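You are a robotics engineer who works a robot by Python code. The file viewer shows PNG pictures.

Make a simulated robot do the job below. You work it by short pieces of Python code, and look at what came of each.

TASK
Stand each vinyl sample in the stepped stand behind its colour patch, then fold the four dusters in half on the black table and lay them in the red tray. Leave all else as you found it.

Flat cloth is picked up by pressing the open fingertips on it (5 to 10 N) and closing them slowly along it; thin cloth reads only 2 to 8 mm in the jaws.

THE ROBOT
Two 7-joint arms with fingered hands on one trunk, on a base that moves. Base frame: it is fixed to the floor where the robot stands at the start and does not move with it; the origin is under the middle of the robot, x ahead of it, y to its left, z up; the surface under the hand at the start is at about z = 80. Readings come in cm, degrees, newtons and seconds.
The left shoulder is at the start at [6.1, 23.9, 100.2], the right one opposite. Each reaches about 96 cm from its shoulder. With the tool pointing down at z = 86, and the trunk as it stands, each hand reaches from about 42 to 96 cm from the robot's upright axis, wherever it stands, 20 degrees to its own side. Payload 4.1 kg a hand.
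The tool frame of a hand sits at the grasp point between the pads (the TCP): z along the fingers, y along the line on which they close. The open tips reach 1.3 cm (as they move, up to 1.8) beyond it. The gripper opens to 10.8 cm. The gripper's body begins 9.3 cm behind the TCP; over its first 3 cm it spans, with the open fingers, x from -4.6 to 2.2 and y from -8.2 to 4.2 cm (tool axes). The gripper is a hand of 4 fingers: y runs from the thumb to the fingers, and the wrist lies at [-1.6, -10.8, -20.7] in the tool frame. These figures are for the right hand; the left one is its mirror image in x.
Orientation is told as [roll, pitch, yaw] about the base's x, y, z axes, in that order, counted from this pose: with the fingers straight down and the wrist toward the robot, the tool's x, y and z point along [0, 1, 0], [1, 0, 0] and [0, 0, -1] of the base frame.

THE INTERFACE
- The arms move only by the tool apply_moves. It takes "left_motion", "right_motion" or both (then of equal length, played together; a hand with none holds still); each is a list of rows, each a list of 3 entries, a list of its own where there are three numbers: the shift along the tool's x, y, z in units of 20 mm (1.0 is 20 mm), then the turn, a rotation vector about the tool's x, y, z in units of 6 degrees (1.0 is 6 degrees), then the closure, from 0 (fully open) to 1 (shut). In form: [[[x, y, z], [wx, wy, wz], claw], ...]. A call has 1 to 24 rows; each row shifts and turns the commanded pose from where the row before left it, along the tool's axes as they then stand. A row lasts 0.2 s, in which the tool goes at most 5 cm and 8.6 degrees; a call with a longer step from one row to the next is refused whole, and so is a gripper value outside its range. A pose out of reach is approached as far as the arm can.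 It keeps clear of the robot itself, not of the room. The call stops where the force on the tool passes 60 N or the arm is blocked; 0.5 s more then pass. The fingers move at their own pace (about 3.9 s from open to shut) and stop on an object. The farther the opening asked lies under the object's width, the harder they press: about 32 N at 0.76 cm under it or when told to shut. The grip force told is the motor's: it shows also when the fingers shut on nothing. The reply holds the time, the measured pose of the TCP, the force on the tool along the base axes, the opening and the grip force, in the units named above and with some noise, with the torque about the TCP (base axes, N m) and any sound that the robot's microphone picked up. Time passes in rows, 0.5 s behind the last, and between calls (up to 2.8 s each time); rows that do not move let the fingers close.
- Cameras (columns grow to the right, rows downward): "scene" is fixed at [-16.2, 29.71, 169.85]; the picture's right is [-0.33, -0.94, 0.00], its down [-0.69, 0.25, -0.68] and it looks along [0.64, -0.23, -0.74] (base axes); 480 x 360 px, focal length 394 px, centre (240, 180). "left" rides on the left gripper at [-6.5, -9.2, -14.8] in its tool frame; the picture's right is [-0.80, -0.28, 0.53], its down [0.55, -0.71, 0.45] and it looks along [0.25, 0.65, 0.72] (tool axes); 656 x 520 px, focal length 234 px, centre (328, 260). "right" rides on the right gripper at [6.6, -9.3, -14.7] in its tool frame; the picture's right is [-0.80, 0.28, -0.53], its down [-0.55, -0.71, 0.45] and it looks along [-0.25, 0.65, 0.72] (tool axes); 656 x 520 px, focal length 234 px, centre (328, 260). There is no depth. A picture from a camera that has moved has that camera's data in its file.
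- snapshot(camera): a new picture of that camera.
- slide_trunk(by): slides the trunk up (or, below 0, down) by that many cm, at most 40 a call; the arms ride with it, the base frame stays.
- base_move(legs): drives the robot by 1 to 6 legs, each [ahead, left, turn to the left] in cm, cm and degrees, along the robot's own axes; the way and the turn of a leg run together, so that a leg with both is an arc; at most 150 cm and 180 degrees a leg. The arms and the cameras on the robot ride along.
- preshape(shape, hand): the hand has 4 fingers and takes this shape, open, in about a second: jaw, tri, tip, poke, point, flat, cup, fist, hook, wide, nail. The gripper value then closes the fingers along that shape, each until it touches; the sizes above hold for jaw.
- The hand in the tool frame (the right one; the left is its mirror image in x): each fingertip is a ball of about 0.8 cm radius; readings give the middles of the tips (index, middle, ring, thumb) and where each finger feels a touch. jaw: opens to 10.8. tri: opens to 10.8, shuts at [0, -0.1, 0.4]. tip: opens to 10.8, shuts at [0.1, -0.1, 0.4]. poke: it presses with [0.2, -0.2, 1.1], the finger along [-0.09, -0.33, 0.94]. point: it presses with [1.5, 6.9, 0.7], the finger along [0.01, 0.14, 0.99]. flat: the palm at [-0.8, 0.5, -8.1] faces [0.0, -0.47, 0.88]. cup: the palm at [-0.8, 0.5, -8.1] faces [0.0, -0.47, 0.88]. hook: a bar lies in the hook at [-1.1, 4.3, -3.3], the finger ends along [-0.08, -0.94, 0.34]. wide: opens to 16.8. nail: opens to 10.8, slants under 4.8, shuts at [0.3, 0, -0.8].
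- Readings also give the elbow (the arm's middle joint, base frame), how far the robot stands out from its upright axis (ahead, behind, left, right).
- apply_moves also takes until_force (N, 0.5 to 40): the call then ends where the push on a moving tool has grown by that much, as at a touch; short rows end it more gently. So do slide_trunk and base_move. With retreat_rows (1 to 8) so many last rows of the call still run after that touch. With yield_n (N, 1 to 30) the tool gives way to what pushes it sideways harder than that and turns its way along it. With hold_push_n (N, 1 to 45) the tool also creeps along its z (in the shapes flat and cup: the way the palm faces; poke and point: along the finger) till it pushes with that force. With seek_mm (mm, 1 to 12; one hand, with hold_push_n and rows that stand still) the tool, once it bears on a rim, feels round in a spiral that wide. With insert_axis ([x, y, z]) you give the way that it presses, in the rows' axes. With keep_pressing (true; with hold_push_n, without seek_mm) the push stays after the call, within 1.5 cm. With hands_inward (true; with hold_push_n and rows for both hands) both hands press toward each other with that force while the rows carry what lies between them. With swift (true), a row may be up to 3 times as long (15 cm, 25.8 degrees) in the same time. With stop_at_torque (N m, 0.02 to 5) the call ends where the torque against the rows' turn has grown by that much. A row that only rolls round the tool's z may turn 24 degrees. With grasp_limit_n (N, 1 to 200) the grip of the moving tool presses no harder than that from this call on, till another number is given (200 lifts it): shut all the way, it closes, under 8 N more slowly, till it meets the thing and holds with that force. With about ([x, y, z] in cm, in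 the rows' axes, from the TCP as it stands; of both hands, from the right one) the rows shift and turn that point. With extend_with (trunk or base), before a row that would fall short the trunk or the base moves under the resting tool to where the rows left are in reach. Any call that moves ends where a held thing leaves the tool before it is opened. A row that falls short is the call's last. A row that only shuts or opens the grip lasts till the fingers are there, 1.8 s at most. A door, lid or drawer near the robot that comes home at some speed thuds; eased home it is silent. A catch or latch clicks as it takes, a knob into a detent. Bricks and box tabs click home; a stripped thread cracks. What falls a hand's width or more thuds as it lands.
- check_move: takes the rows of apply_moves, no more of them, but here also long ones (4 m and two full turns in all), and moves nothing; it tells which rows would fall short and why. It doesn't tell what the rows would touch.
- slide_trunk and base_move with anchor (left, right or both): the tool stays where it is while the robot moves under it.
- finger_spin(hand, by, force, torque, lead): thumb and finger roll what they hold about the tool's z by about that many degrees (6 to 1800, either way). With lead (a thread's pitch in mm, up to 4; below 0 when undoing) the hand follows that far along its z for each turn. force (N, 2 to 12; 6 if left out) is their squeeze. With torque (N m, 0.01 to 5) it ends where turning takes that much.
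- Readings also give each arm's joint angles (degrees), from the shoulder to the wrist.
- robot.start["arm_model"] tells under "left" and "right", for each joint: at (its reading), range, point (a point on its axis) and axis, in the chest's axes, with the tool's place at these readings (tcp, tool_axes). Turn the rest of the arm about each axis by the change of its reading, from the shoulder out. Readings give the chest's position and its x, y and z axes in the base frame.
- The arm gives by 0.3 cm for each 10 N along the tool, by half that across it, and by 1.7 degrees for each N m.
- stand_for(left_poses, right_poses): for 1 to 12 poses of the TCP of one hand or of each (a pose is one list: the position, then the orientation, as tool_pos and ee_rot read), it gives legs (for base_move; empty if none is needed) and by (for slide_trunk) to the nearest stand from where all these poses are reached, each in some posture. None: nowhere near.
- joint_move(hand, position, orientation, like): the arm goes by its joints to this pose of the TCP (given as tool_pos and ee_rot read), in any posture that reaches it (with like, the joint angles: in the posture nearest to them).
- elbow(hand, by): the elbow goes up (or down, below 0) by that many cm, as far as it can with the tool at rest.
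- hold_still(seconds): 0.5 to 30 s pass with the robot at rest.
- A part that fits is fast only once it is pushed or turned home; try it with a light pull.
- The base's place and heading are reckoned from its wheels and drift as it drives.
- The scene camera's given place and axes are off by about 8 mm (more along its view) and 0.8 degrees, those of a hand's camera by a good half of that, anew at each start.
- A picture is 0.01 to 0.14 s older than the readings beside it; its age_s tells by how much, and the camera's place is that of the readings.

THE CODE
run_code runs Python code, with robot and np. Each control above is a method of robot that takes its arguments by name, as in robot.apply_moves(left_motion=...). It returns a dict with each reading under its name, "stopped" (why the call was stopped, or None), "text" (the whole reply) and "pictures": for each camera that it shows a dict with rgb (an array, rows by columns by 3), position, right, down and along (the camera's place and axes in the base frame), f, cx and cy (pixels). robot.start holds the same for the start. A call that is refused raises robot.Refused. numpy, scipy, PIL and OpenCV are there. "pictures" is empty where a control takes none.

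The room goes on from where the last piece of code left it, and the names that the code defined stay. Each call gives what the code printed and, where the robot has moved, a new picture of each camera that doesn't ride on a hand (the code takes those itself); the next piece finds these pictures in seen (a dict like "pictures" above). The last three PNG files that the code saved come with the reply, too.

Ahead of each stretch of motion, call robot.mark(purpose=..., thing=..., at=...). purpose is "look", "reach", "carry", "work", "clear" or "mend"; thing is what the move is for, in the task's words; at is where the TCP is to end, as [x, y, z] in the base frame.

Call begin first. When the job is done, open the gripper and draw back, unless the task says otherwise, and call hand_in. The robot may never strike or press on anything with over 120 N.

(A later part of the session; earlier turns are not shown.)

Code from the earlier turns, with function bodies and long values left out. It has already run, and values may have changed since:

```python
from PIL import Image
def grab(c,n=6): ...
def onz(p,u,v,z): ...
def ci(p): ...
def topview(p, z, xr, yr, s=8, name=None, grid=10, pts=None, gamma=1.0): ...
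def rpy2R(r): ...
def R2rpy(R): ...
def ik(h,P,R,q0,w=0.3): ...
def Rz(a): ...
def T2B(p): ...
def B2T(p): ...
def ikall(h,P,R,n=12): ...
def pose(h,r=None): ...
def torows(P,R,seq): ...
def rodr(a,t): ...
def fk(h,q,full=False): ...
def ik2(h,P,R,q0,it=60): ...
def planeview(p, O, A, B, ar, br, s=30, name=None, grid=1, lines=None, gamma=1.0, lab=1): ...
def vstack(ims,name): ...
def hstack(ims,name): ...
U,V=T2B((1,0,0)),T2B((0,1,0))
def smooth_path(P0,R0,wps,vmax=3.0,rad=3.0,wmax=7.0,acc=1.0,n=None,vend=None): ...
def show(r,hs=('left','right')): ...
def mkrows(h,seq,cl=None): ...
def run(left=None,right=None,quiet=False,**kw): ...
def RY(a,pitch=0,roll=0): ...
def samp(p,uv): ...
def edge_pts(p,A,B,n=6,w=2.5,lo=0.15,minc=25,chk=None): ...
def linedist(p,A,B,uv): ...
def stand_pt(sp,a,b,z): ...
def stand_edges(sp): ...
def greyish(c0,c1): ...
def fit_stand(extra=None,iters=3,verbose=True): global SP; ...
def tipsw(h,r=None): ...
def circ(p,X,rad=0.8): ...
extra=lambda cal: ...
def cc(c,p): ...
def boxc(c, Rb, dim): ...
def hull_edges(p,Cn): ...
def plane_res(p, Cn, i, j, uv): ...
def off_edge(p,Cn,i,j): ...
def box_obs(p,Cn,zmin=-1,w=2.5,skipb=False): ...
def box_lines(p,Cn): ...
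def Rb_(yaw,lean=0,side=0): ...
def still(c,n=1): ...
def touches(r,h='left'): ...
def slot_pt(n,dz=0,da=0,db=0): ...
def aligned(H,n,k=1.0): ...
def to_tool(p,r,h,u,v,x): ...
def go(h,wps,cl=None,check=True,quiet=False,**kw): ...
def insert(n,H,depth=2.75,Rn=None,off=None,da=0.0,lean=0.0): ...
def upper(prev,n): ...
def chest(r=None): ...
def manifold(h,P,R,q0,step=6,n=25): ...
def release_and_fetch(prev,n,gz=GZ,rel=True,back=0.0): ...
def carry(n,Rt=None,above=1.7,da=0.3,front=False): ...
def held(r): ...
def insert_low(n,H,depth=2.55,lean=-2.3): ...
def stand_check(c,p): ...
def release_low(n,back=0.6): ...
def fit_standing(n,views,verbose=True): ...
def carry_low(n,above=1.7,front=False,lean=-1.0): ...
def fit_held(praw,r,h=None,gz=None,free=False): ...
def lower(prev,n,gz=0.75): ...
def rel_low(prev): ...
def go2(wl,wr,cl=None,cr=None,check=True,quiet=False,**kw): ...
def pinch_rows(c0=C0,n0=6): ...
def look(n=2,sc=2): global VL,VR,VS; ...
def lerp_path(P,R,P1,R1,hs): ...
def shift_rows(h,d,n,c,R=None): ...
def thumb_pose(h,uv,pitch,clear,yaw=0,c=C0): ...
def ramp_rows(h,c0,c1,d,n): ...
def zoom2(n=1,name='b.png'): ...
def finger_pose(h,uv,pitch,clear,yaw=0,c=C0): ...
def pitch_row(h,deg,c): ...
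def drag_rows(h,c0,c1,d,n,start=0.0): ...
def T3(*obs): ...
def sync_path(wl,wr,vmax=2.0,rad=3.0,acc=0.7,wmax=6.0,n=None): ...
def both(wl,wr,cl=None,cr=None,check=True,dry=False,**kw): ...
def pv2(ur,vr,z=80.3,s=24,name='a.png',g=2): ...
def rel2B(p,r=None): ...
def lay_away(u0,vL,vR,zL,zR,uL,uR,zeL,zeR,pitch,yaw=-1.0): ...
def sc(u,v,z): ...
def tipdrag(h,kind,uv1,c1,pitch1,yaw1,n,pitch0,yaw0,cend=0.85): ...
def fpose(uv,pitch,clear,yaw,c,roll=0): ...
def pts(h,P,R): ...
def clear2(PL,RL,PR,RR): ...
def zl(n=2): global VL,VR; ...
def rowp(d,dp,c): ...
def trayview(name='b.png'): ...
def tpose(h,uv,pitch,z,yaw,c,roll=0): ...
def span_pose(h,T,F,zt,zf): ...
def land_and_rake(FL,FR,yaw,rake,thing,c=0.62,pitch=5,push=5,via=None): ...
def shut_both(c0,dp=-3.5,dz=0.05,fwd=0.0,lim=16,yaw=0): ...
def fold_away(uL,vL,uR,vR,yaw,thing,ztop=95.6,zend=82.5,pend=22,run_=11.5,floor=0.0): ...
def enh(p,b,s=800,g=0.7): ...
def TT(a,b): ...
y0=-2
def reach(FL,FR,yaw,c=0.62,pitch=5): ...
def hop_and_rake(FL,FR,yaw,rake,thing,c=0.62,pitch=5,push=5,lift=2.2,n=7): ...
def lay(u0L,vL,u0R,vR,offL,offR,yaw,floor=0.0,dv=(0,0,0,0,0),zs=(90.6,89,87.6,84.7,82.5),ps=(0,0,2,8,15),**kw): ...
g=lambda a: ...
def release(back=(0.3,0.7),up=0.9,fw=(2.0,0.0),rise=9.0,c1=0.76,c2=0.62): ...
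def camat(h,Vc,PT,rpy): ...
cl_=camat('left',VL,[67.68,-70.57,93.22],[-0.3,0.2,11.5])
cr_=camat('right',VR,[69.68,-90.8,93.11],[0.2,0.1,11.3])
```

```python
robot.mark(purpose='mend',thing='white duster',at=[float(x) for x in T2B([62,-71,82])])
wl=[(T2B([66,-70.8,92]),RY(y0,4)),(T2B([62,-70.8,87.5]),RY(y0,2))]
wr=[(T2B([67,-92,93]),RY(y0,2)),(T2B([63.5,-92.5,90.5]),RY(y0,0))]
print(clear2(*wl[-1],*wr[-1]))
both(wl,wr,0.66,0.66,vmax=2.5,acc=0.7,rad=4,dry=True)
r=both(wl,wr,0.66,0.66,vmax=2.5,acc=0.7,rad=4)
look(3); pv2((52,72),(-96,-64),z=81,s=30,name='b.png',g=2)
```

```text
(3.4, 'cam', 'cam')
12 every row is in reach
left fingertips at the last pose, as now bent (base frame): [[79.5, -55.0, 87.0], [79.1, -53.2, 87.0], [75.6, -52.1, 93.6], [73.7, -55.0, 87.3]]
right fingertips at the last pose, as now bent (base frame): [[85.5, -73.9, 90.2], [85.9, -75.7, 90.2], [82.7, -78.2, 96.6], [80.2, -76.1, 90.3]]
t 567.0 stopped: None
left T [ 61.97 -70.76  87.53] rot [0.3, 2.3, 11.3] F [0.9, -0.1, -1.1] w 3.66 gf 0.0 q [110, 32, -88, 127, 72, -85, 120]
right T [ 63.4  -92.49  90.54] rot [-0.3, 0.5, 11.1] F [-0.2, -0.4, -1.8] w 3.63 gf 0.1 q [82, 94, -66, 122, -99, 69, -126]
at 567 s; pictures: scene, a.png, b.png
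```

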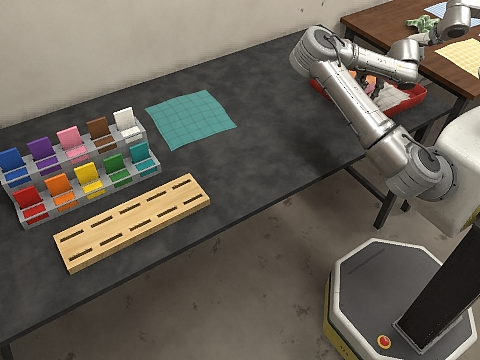

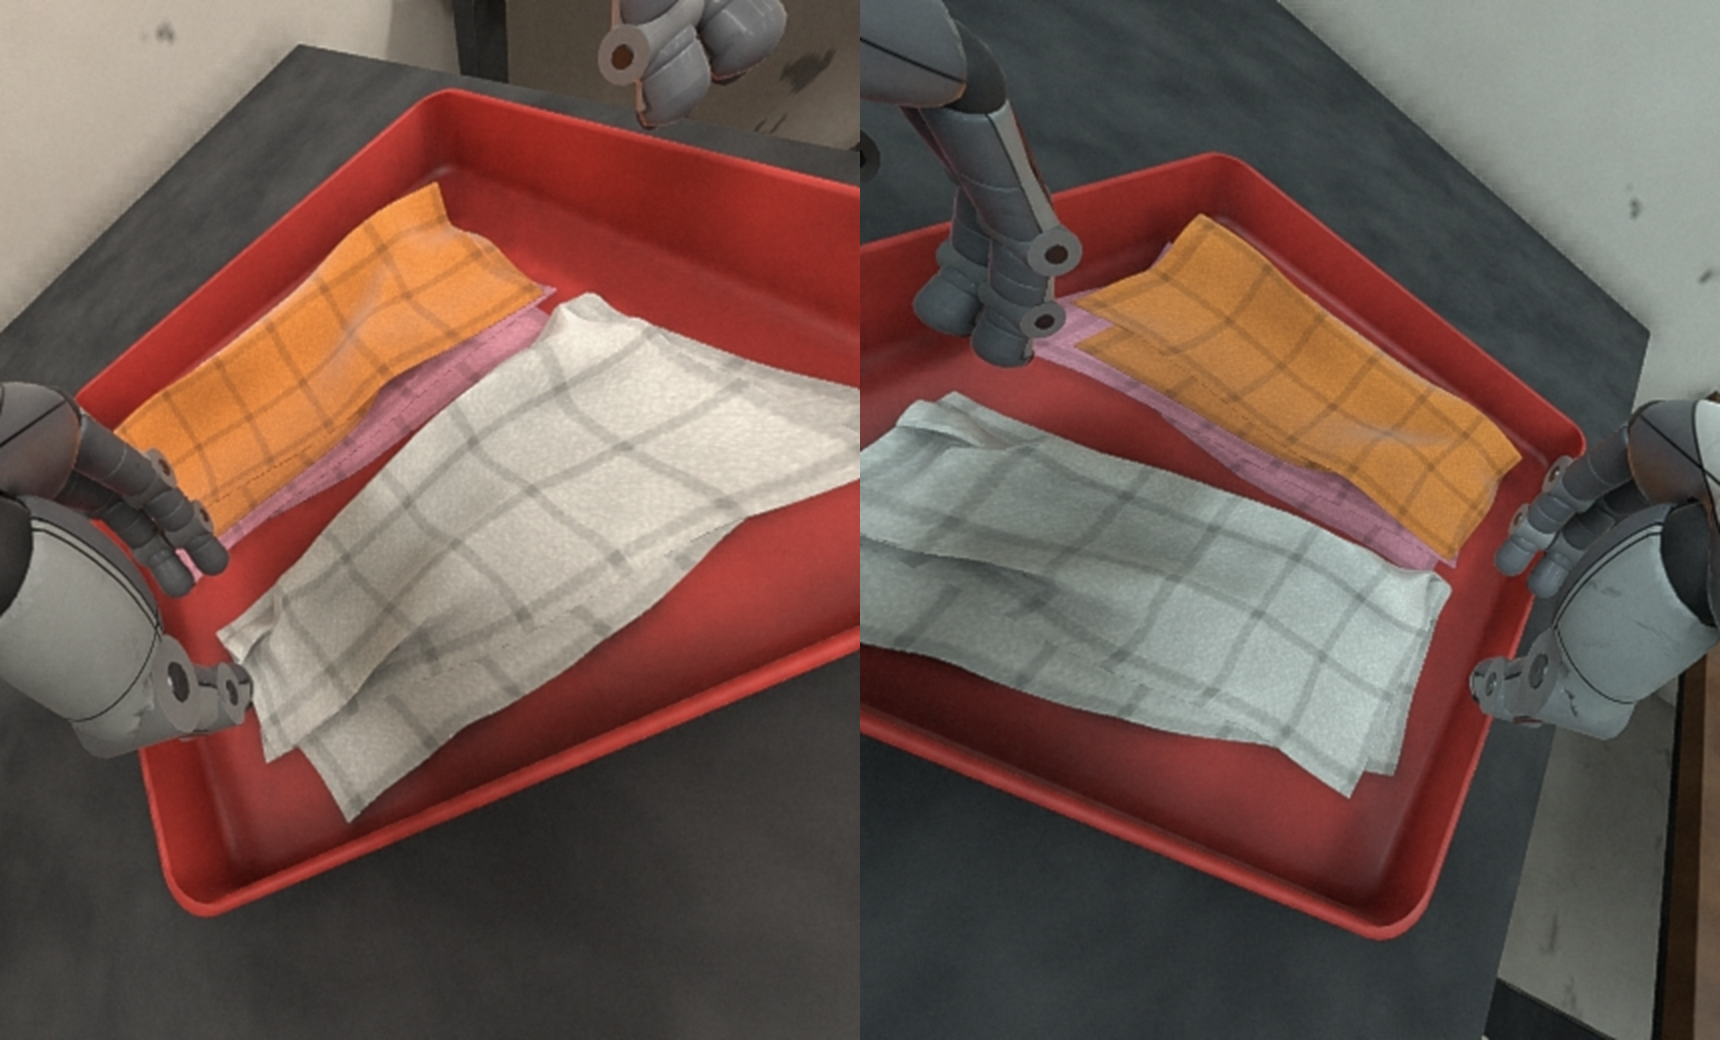

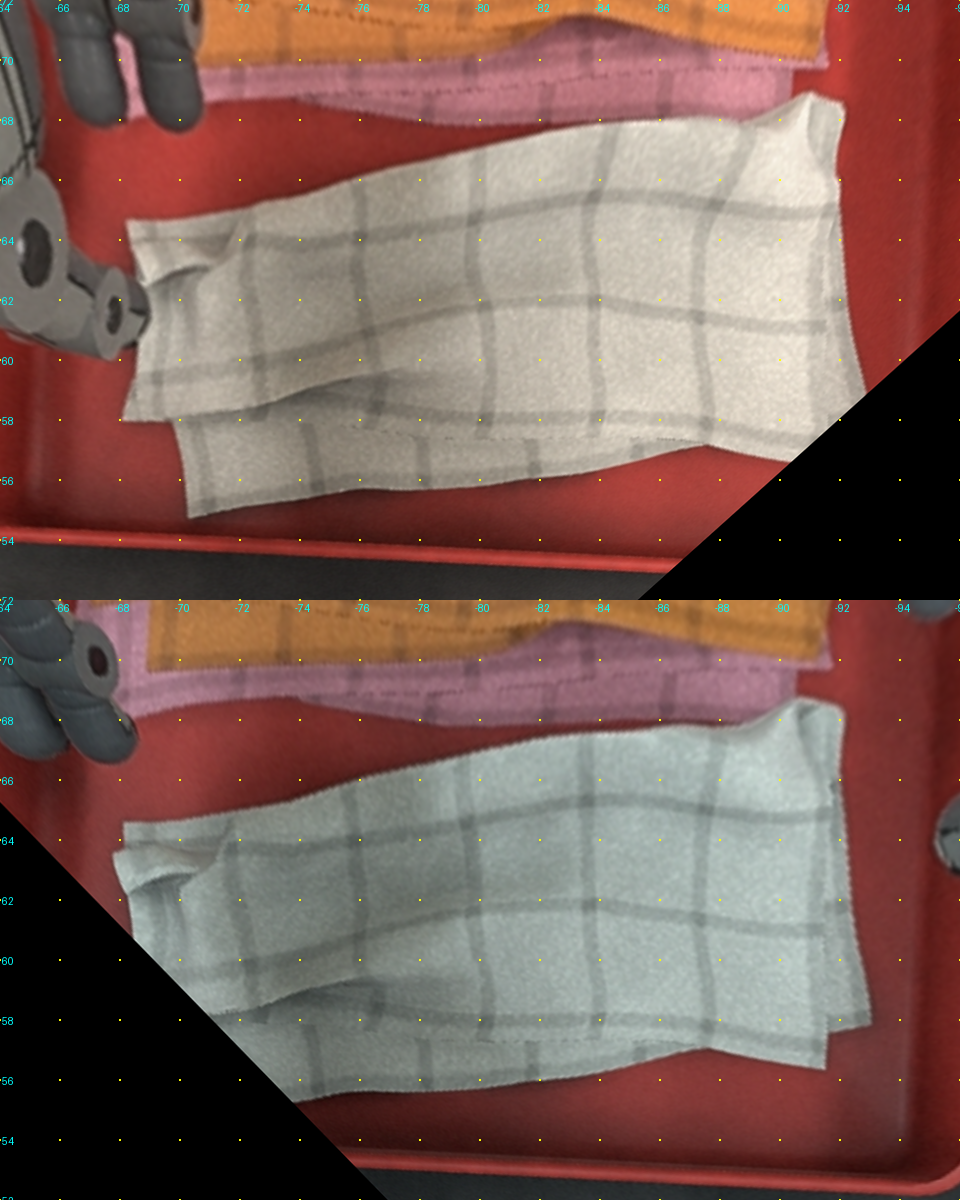

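```python
A=grab('left',8);B=grab('right',8)
g=lambda a:Image.fromarray((255*(np.clip(a,0,255)/255)**1.0).astype(np.uint8))
hstack([g(A['rgb']).crop((320,255,460,420)).resize((840,990),Image.BICUBIC),g(B['rgb']).crop((0,170,140,335)).resize((840,990),Image.BICUBIC)],'b.png')
print('fold L',TT((218,633),(954,393)));print('Z crest',TT((243,662),(897,423)))
print('fold st1',TT((281,580),(1047,432)),'fold st2',TT((330,527),(1130,466)))
```

```text
fold L (array([ 64.26, -68.57,  81.58]), [array([0.1, 0.1]), array([ 0. , -0.1])])
Z crest (array([ 61.42, -69.9 ,  83.53]), [array([-0.2, -0.2]), array([-0.1,  0.3])])
fold st1 (array([ 63.53, -73.24,  83.97]), [array([-0.7, -0.6]), array([-0.4,  1. ])]) fold st2 (array([ 63.79, -76.37,  84.61]), [array([0.6, 0.4]), array([ 0.2, -0.7])])
at 567 s; pictures: b.png
```

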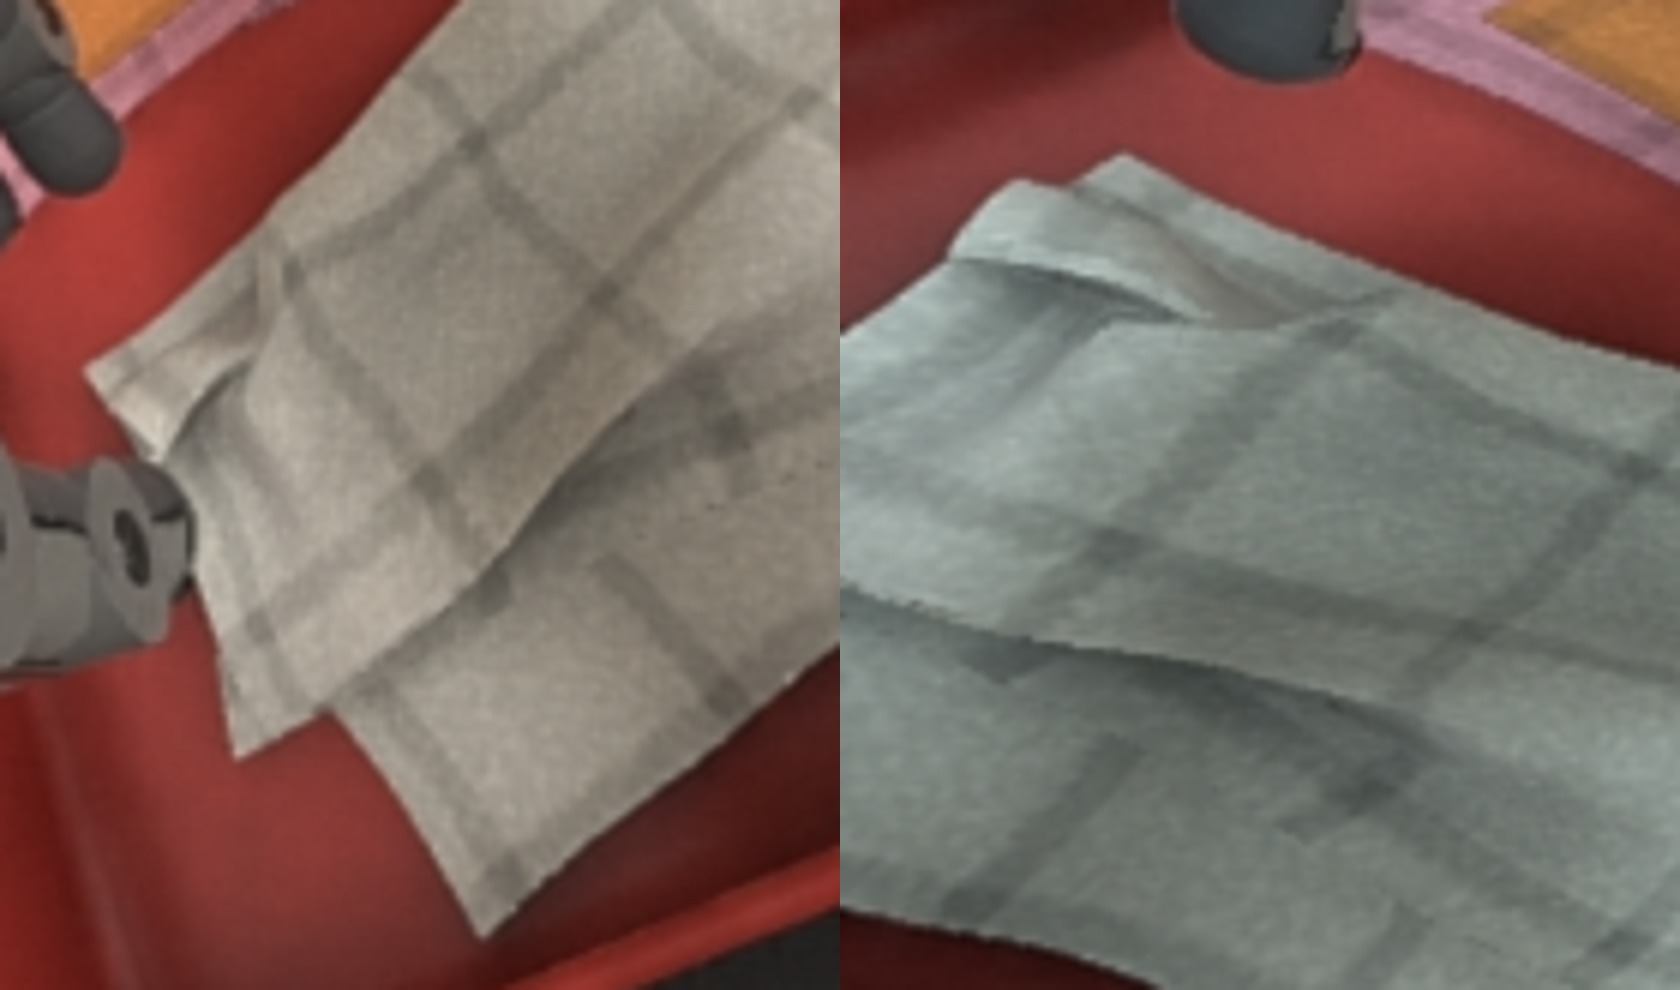

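```python
Pt=T2B([63.0,-71.0,82.05]);Rt=RY(y0,7)
r=go('left',[(Pt+[0,0,2.5],Rt),(Pt,Rt)],0.58,vmax=1.2,acc=0.4,rad=1.5)
print(touches(r,'left'))
if r['stopped'] is None and abs(r['left_wrist_force'][2])<9:
    r=run(left=ramp_rows('left',0.58,1.0,0.1*U+np.array([0,0,-0.12]),9)+still(1.0,3),grasp_limit_n=16)
    print(r['left_fingertips'],touches(r,'left'))
look(2)
```

```text
t 568.9 stopped: None
left T [ 62.99 -71.08  82.05] rot [-0.1, 6.7, 11.3] F [0.3, 0.3, 0.3] w 4.46 gf 0.0 q [105, 30, -91, 124, 68, -81, 119]
[]
t 572.4 stopped: None
left T [ 63.05 -71.01  81.98] rot [-0.1, 6.7, 11.3] F [0.0, 0.1, 0.4] w 1.06 gf 16.0 q [105, 30, -91, 124, 68, -81, 119]
  | left_mean force: [0.12, 0.1, 0.21]
  | right_mean force: [-0.71, 0.55, -1.05]
[[-0.86, 1.37, 0.34], [1.03, 0.81, 0.08], [2.65, -0.42, -7.07], [-0.31, -0.19, -0.08]] []
at 572 s; pictures: scene, a.png
```

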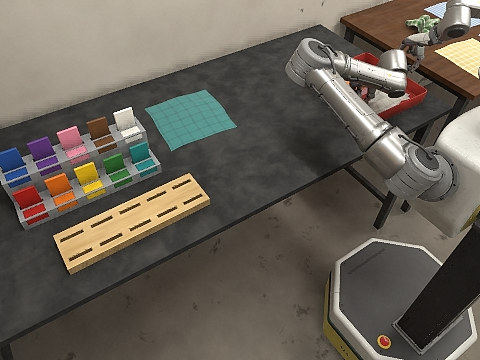

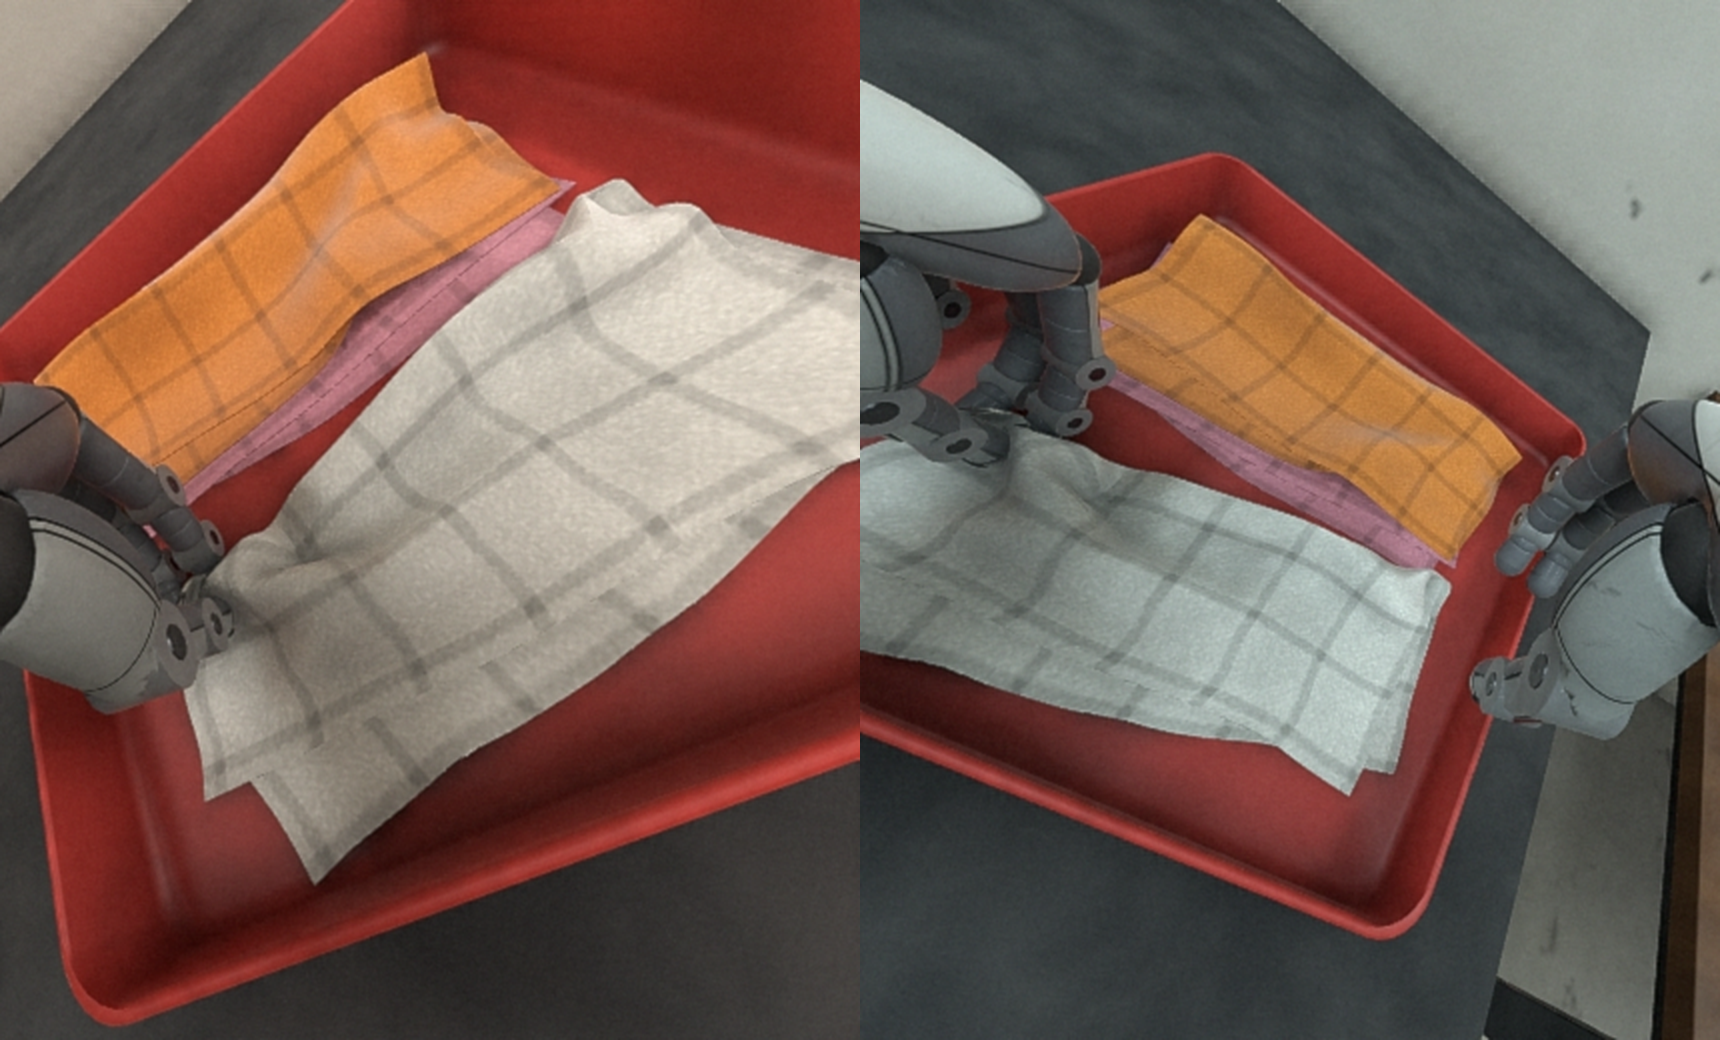

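```python
pv2((52,72),(-96,-64),z=80.7,s=30,name='b.png',g=2)
print('NL',B2T(onz(VL,226+206/2,801/2,80.7)).round(1),'FL',B2T(onz(VL,226+316/2,885/2,80.55)).round(1))
```

```text
NL [ 57.8 -67.7  80.7] FL [ 54.4 -70.2  80.5]
at 572 s; pictures: b.png
```

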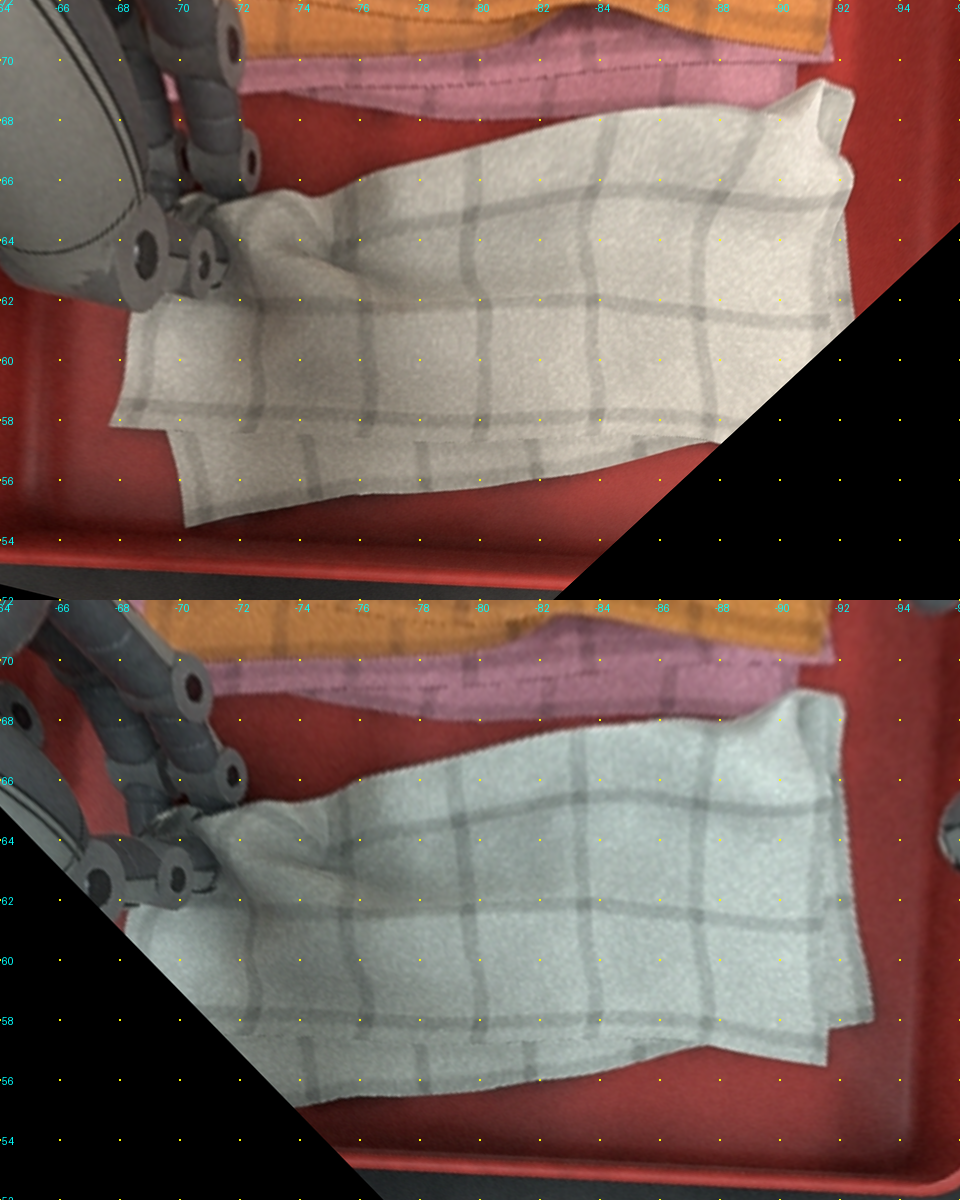

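```python
robot.mark(purpose='mend',thing='white duster',at=[float(x) for x in T2B([63,-72,82.3])])
wp=[(T2B([62.2,-71.2,87.6]),RY(y0,0)),(T2B([65.0,-71.0,87.8]),RY(y0,0))]
r=go('left',wp,1.0,vmax=1.3,acc=0.45,rad=2.0)
look(2)
print(r['left_fingertips'])
```

```text
t 574.7 stopped: None
left T [ 65.04 -71.04  87.79] rot [0.2, 0.3, 11.4] F [-1.5, 1.3, -0.7] w 0.73 gf 15.7 q [110, 32, -89, 124, 69, -83, 118]
[[-0.86, 1.37, 0.34], [0.99, 0.68, 0.22], [2.65, -0.42, -7.07], [-0.13, -0.09, 0.0]]
at 575 s; pictures: scene, a.png
```

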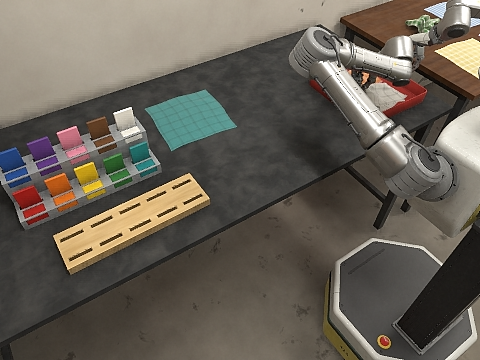

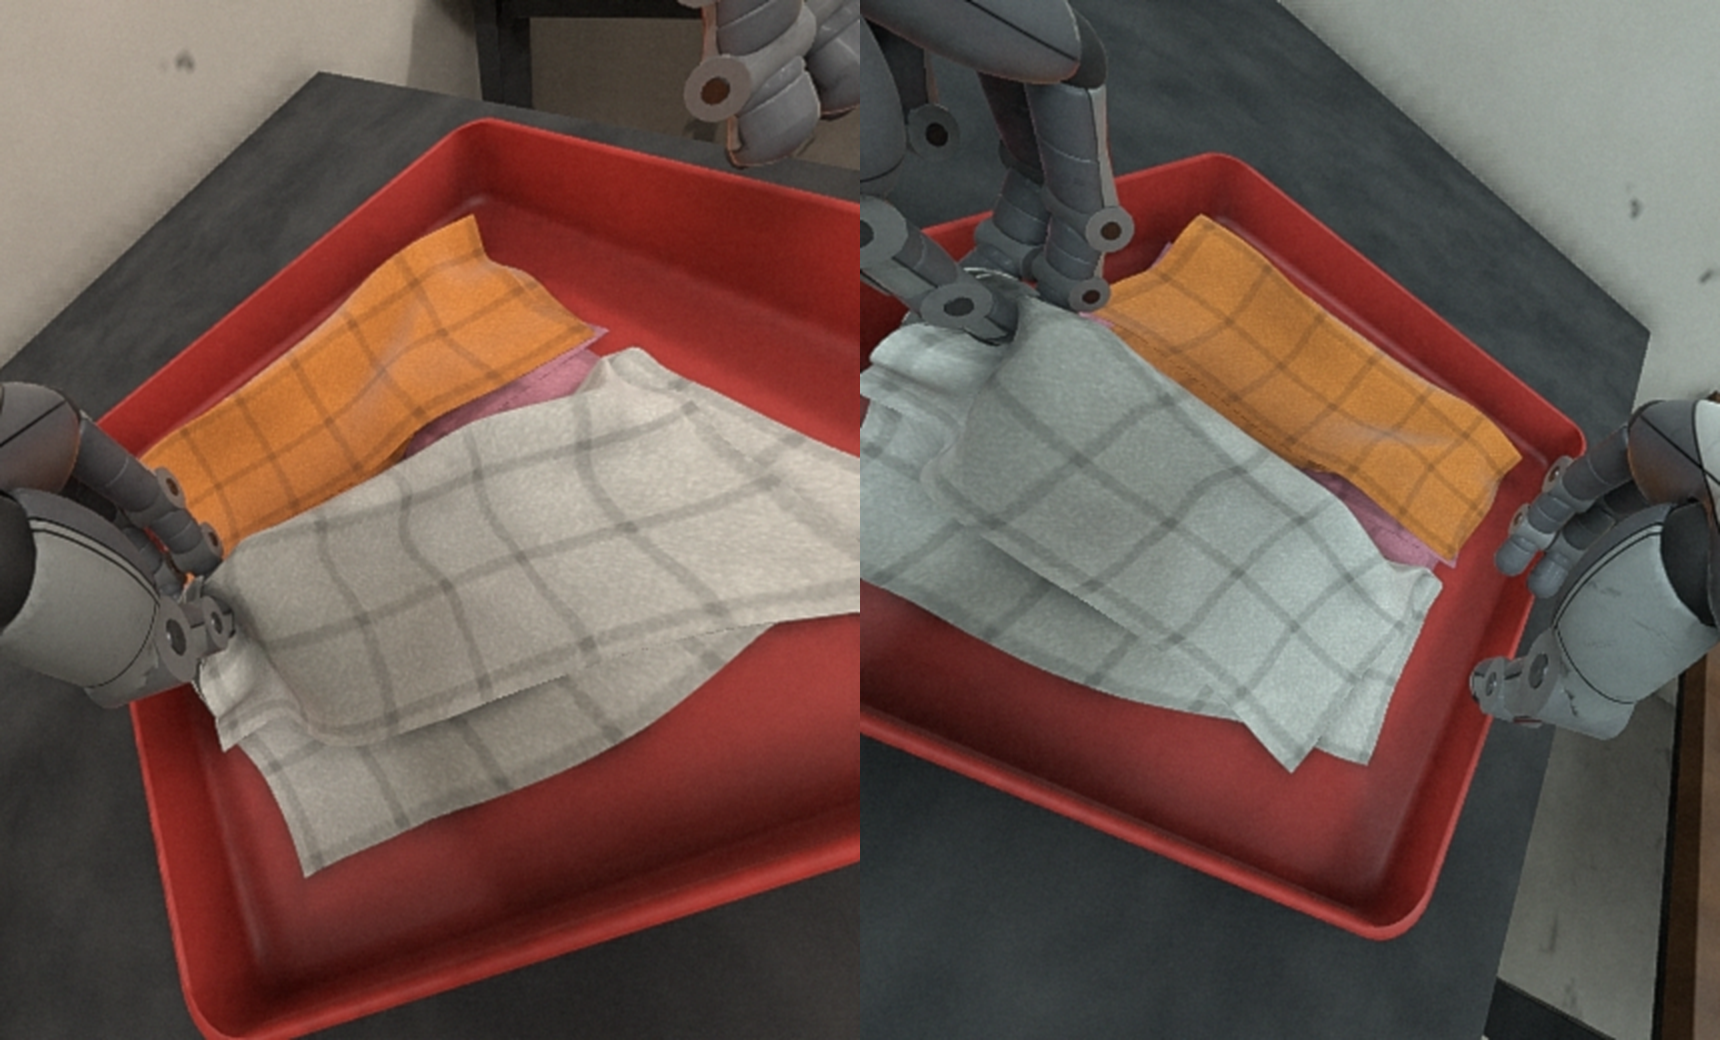

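```python
pv2((52,72),(-96,-64),z=80.55,s=30,name='b.png',g=2)
print('FL',B2T(onz(VL,226+306/2,878/2,80.55)).round(1))
for z in (81.5,82.5,83.5,84.5): print(z,'NL',B2T(onz(VL,226+223/2,752/2,z)).round(1))
print('NR',B2T(onz(VR,(1291-860)/2,773/2,80.7)).round(1),'FR',B2T(onz(VR,(1367-860)/2,765/2,80.55)).round(1))
print('top edge st',TT((394,733),(1050,587)),TT((492,702),(1163,645)))
print('top edge st',TT((394,733),(940,510)),TT((492,702),(1052,586)),TT((600,663),(1158,647)))
```

```text
FL [ 57.1 -67.9  80.5]
81.5 NL [ 62.5 -66.7  81.5]
82.5 NL [ 62.2 -67.2  82.5]
83.5 NL [ 61.9 -67.7  83.5]
84.5 NL [ 61.6 -68.2  84.5]
NR [ 56.4 -88.7  80.7] FR [ 57.9 -91.8  80.5]
top edge st (array([ 62.2 , -71.89,  67.94]), [array([1.2, 2.3]), array([ 2.1, -1.9])]) (array([ 62.57, -78.1 ,  62.  ]), [array([-0.6, -1.2]), array([-1. ,  0.9])])
top edge st (array([ 58.79, -74.73,  86.56]), [array([0.9, 1.8]), array([ 1.8, -1.2])]) (array([ 58.73, -77.54,  83.96]), [array([1.1, 1.8]), array([ 1.5, -1.2])]) (array([ 58.72, -81.2 ,  81.5 ]), [array([0.3, 0.5]), array([ 0.3, -0.3])])
at 575 s; pictures: b.png
```

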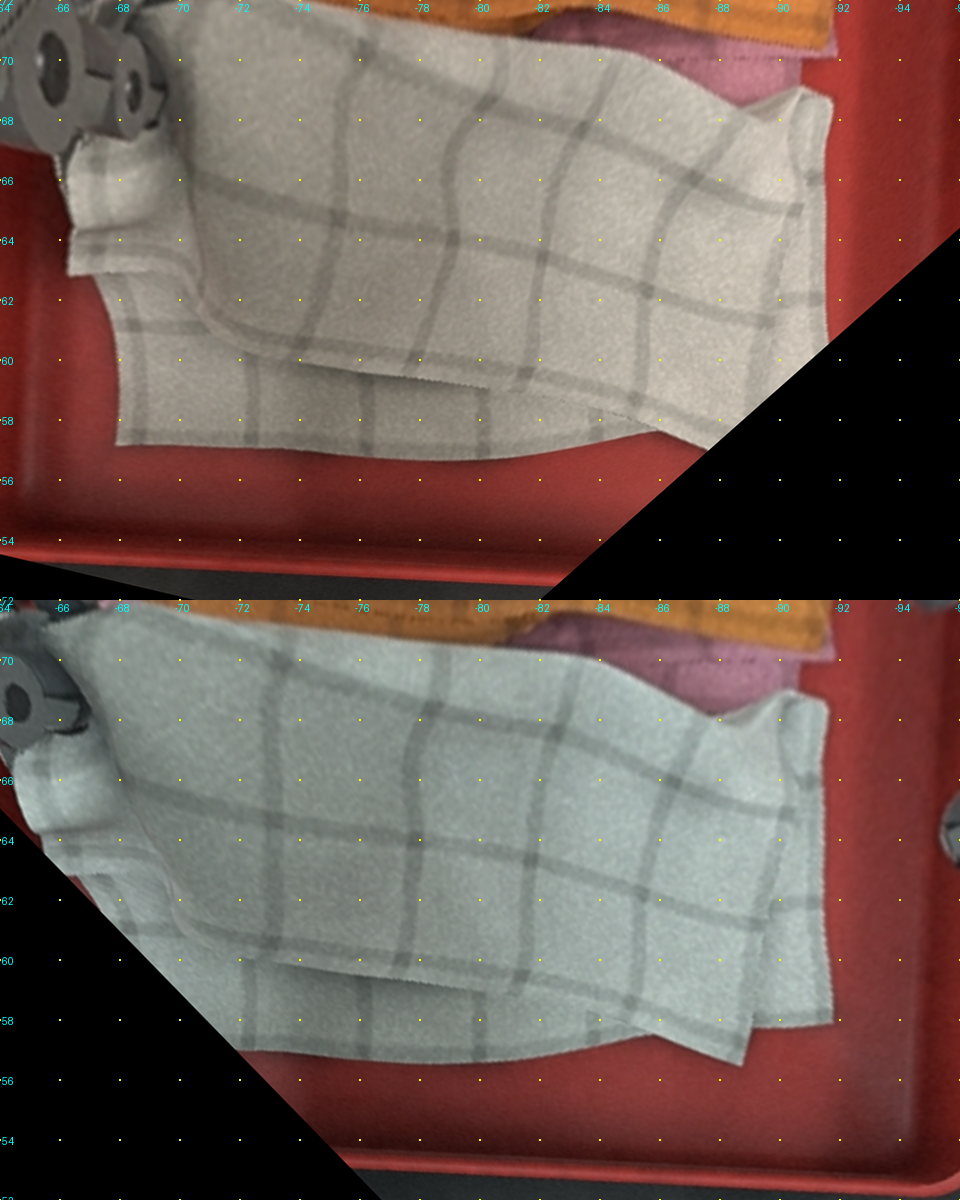

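```python
wp=[(T2B([60.6,-72.8,86.4]),RY(y0,2)),(T2B([60.2,-72.2,84.6]),RY(y0,10)),(T2B([62.2,-71.5,82.5]),RY(y0,14))]
r=go('left',wp,1.0,vmax=1.1,acc=0.45,rad=1.2)
print(touches(r,'left'))
look(2); pv2((52,72),(-96,-64),z=80.65,s=30,name='b.png',g=2)
```

```text
t 577.6 stopped: None
left T [ 62.2  -71.5   82.44] rot [-0.2, 13.9, 11.3] F [-0.2, -1.0, 0.1] w 0.59 gf 15.8 q [104, 30, -88, 120, 77, -79, 114]
[]
at 578 s; pictures: scene, a.png, b.png
```

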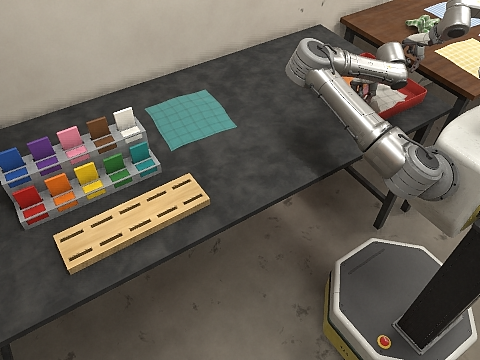

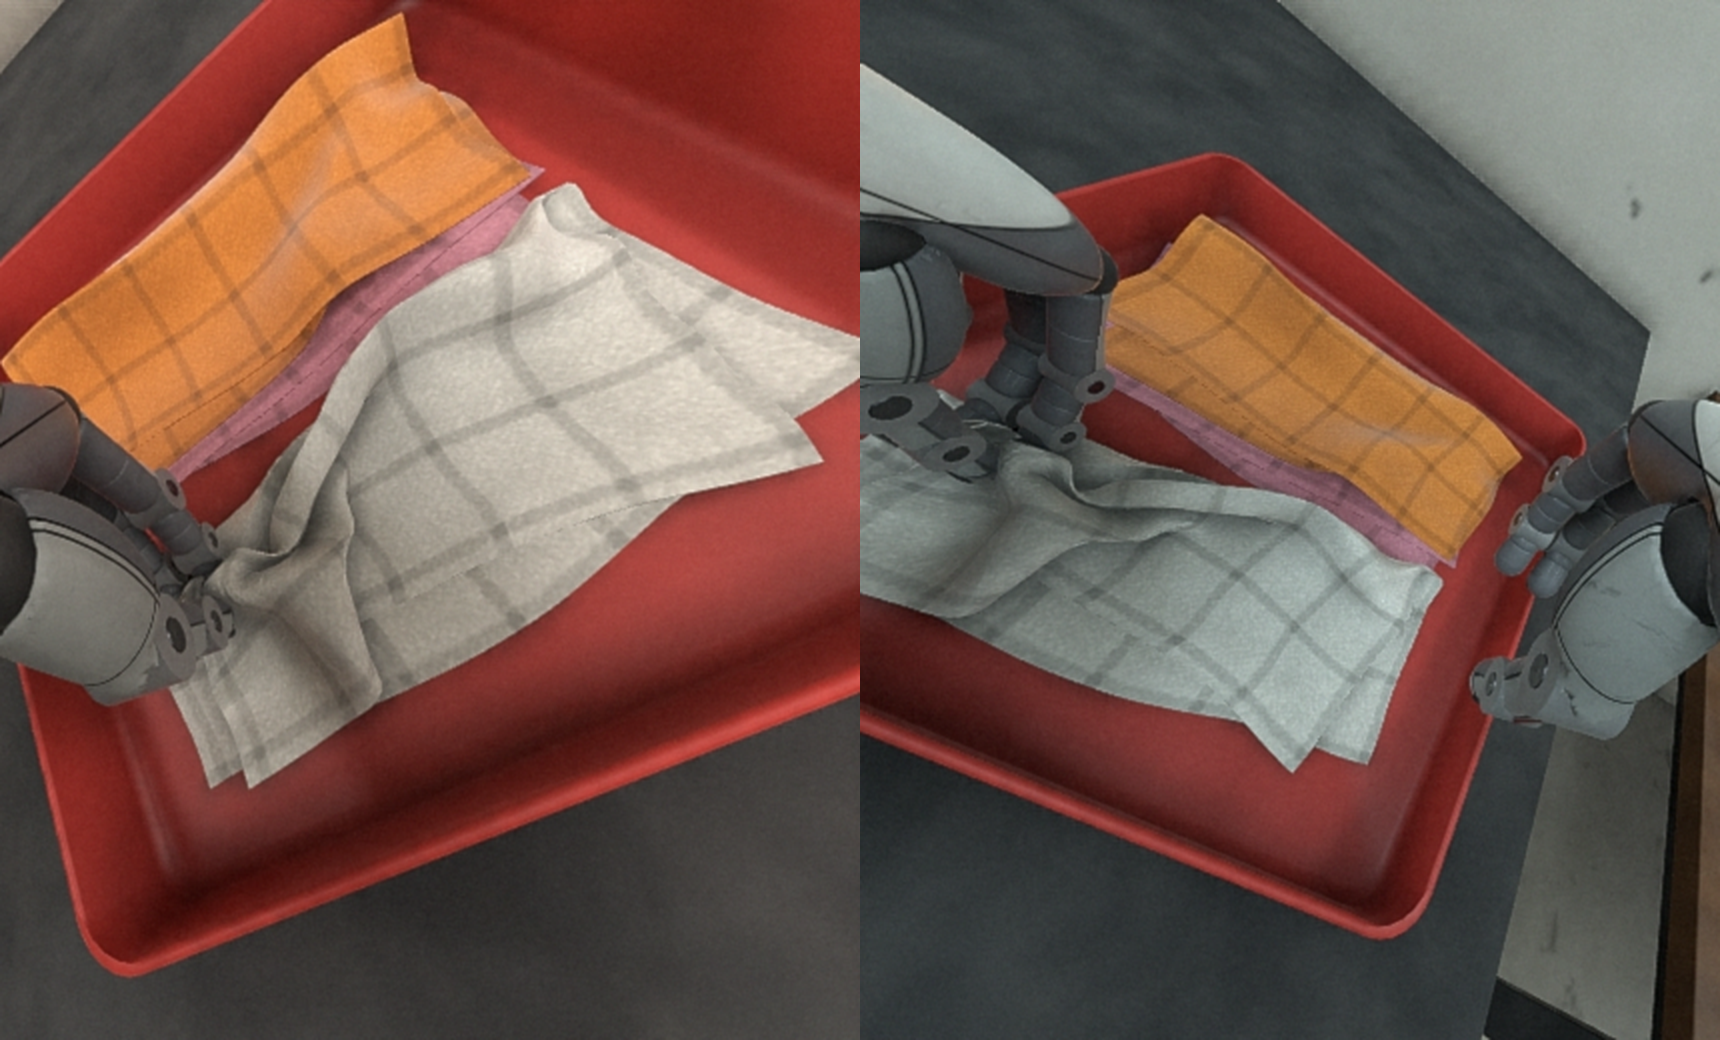

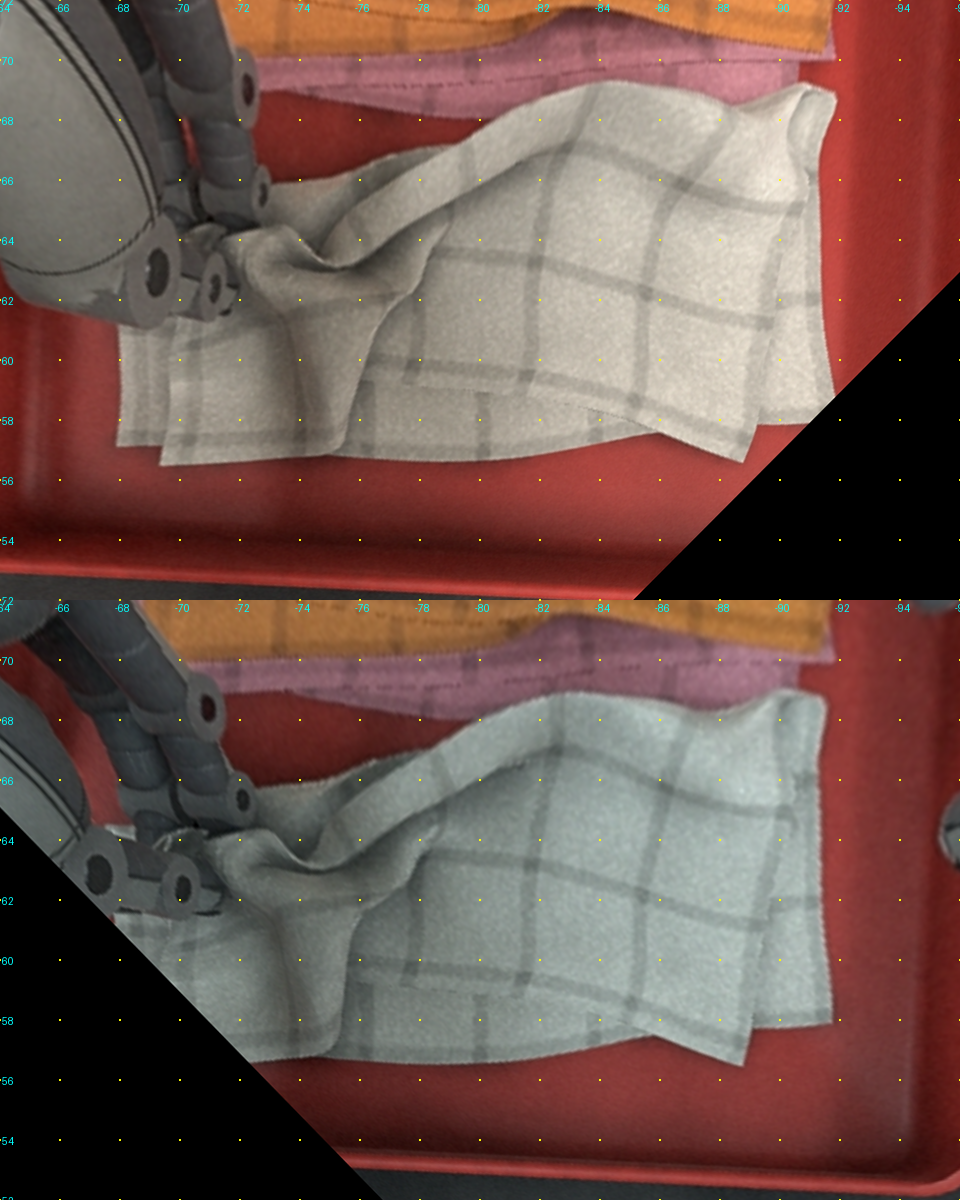

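```python
A=grab('left',8);B=grab('right',8)
hstack([g(A['rgb']).crop((400,70,560,230)).resize((860,860),Image.BICUBIC),g(B['rgb']).crop((180,220,340,380)).resize((860,860),Image.BICUBIC)],'b.png')
print('st4',TT((385,318),(1316,508)),'st5',TT((492,250),(1386,560)),'corner',TT((572,183),(1441,574)))
print('x 9/5',TT((503,313),(1346,577)),'x 5/5',TT((549,397),(1297,625)),'x9/4',TT((392,367),(1298,527)))
```

```text
st4 (array([ 67.21, -83.06,  83.34]), [array([0.7, 0.6]), array([ 0.2, -0.6])]) st5 (array([ 67.44, -87.59,  82.04]), [array([1.9, 1.6]), array([ 0.6, -1.5])]) corner (array([ 68.06, -90.85,  82.01]), [array([-1.8, -1.8]), array([-0.6,  1.4])])
x 9/5 (array([ 65.31, -86.23,  81.93]), [array([0.6, 0.6]), array([ 0.2, -0.5])]) x 5/5 (array([ 62.17, -85.46,  81.14]), [array([0.3, 0.3]), array([ 0.2, -0.2])]) x9/4 (array([ 66.81, -82.71,  81.12]), [array([-0.2, -0.2]), array([-0.1,  0.2])])
at 578 s; pictures: b.png
```

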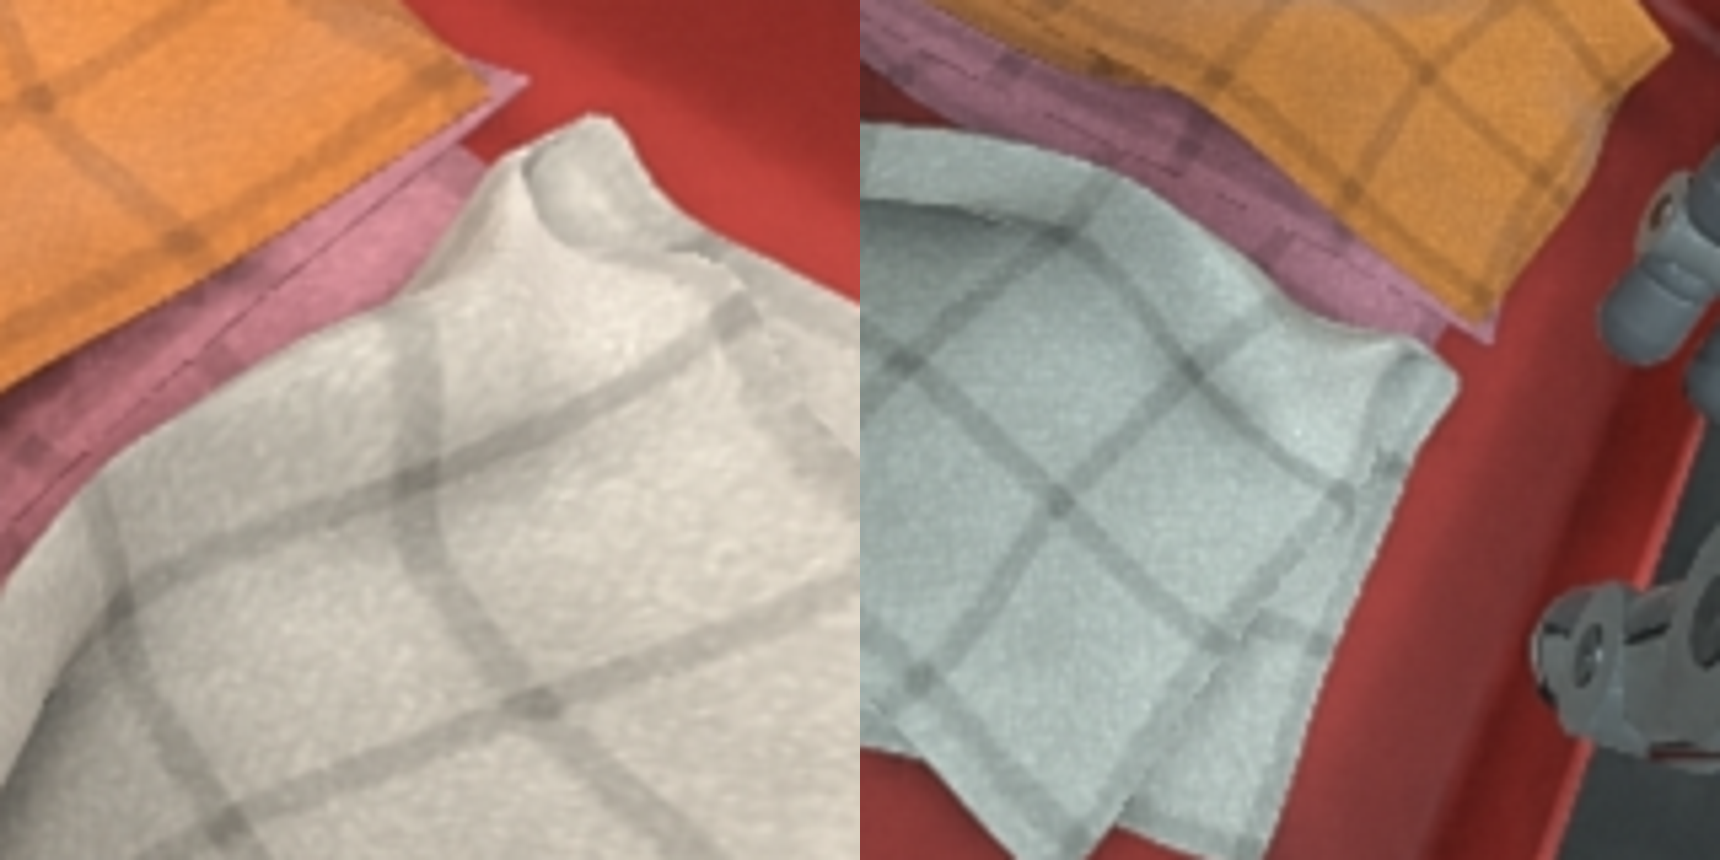

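```python
PtR=T2B([67.2,-89.3,82.4]);RtR=RY(y0,2)
PtL=T2B([64.6,-69.8,84.2]);RtL=RY(y0,5)
print(clear2(PtL,RtL,PtR,RtR))
robot.mark(purpose='mend',thing='white duster',at=[float(x) for x in PtR])
r=both([(PtL,RtL),(PtL,RtL)],[(PtR+[0,0,3.5]-0.4*V,RtR),(PtR,RtR)],1.0,0.72,vmax=1.3,acc=0.45,rad=1.5)
print(touches(r,'left'),touches(r,'right'))
look(2); zoom2(2)
```

```text
(1.4, 'cam', 'cam')
t 580.3 stopped: None
left T [ 64.6  -69.78  84.23] rot [-0.1, 5.0, 11.3] F [0.3, 0.6, -1.1] w 0.56 gf 16.0 q [106, 33, -90, 124, 69, -81, 117]
right T [ 67.19 -89.24  82.49] rot [0.2, 1.5, 11.2] F [-0.4, -0.6, 0.4] w 2.97 gf 0.1 q [78, 84, -71, 120, -110, 66, -118]
[] []
at 580 s; pictures: scene, a.png, b.png
```

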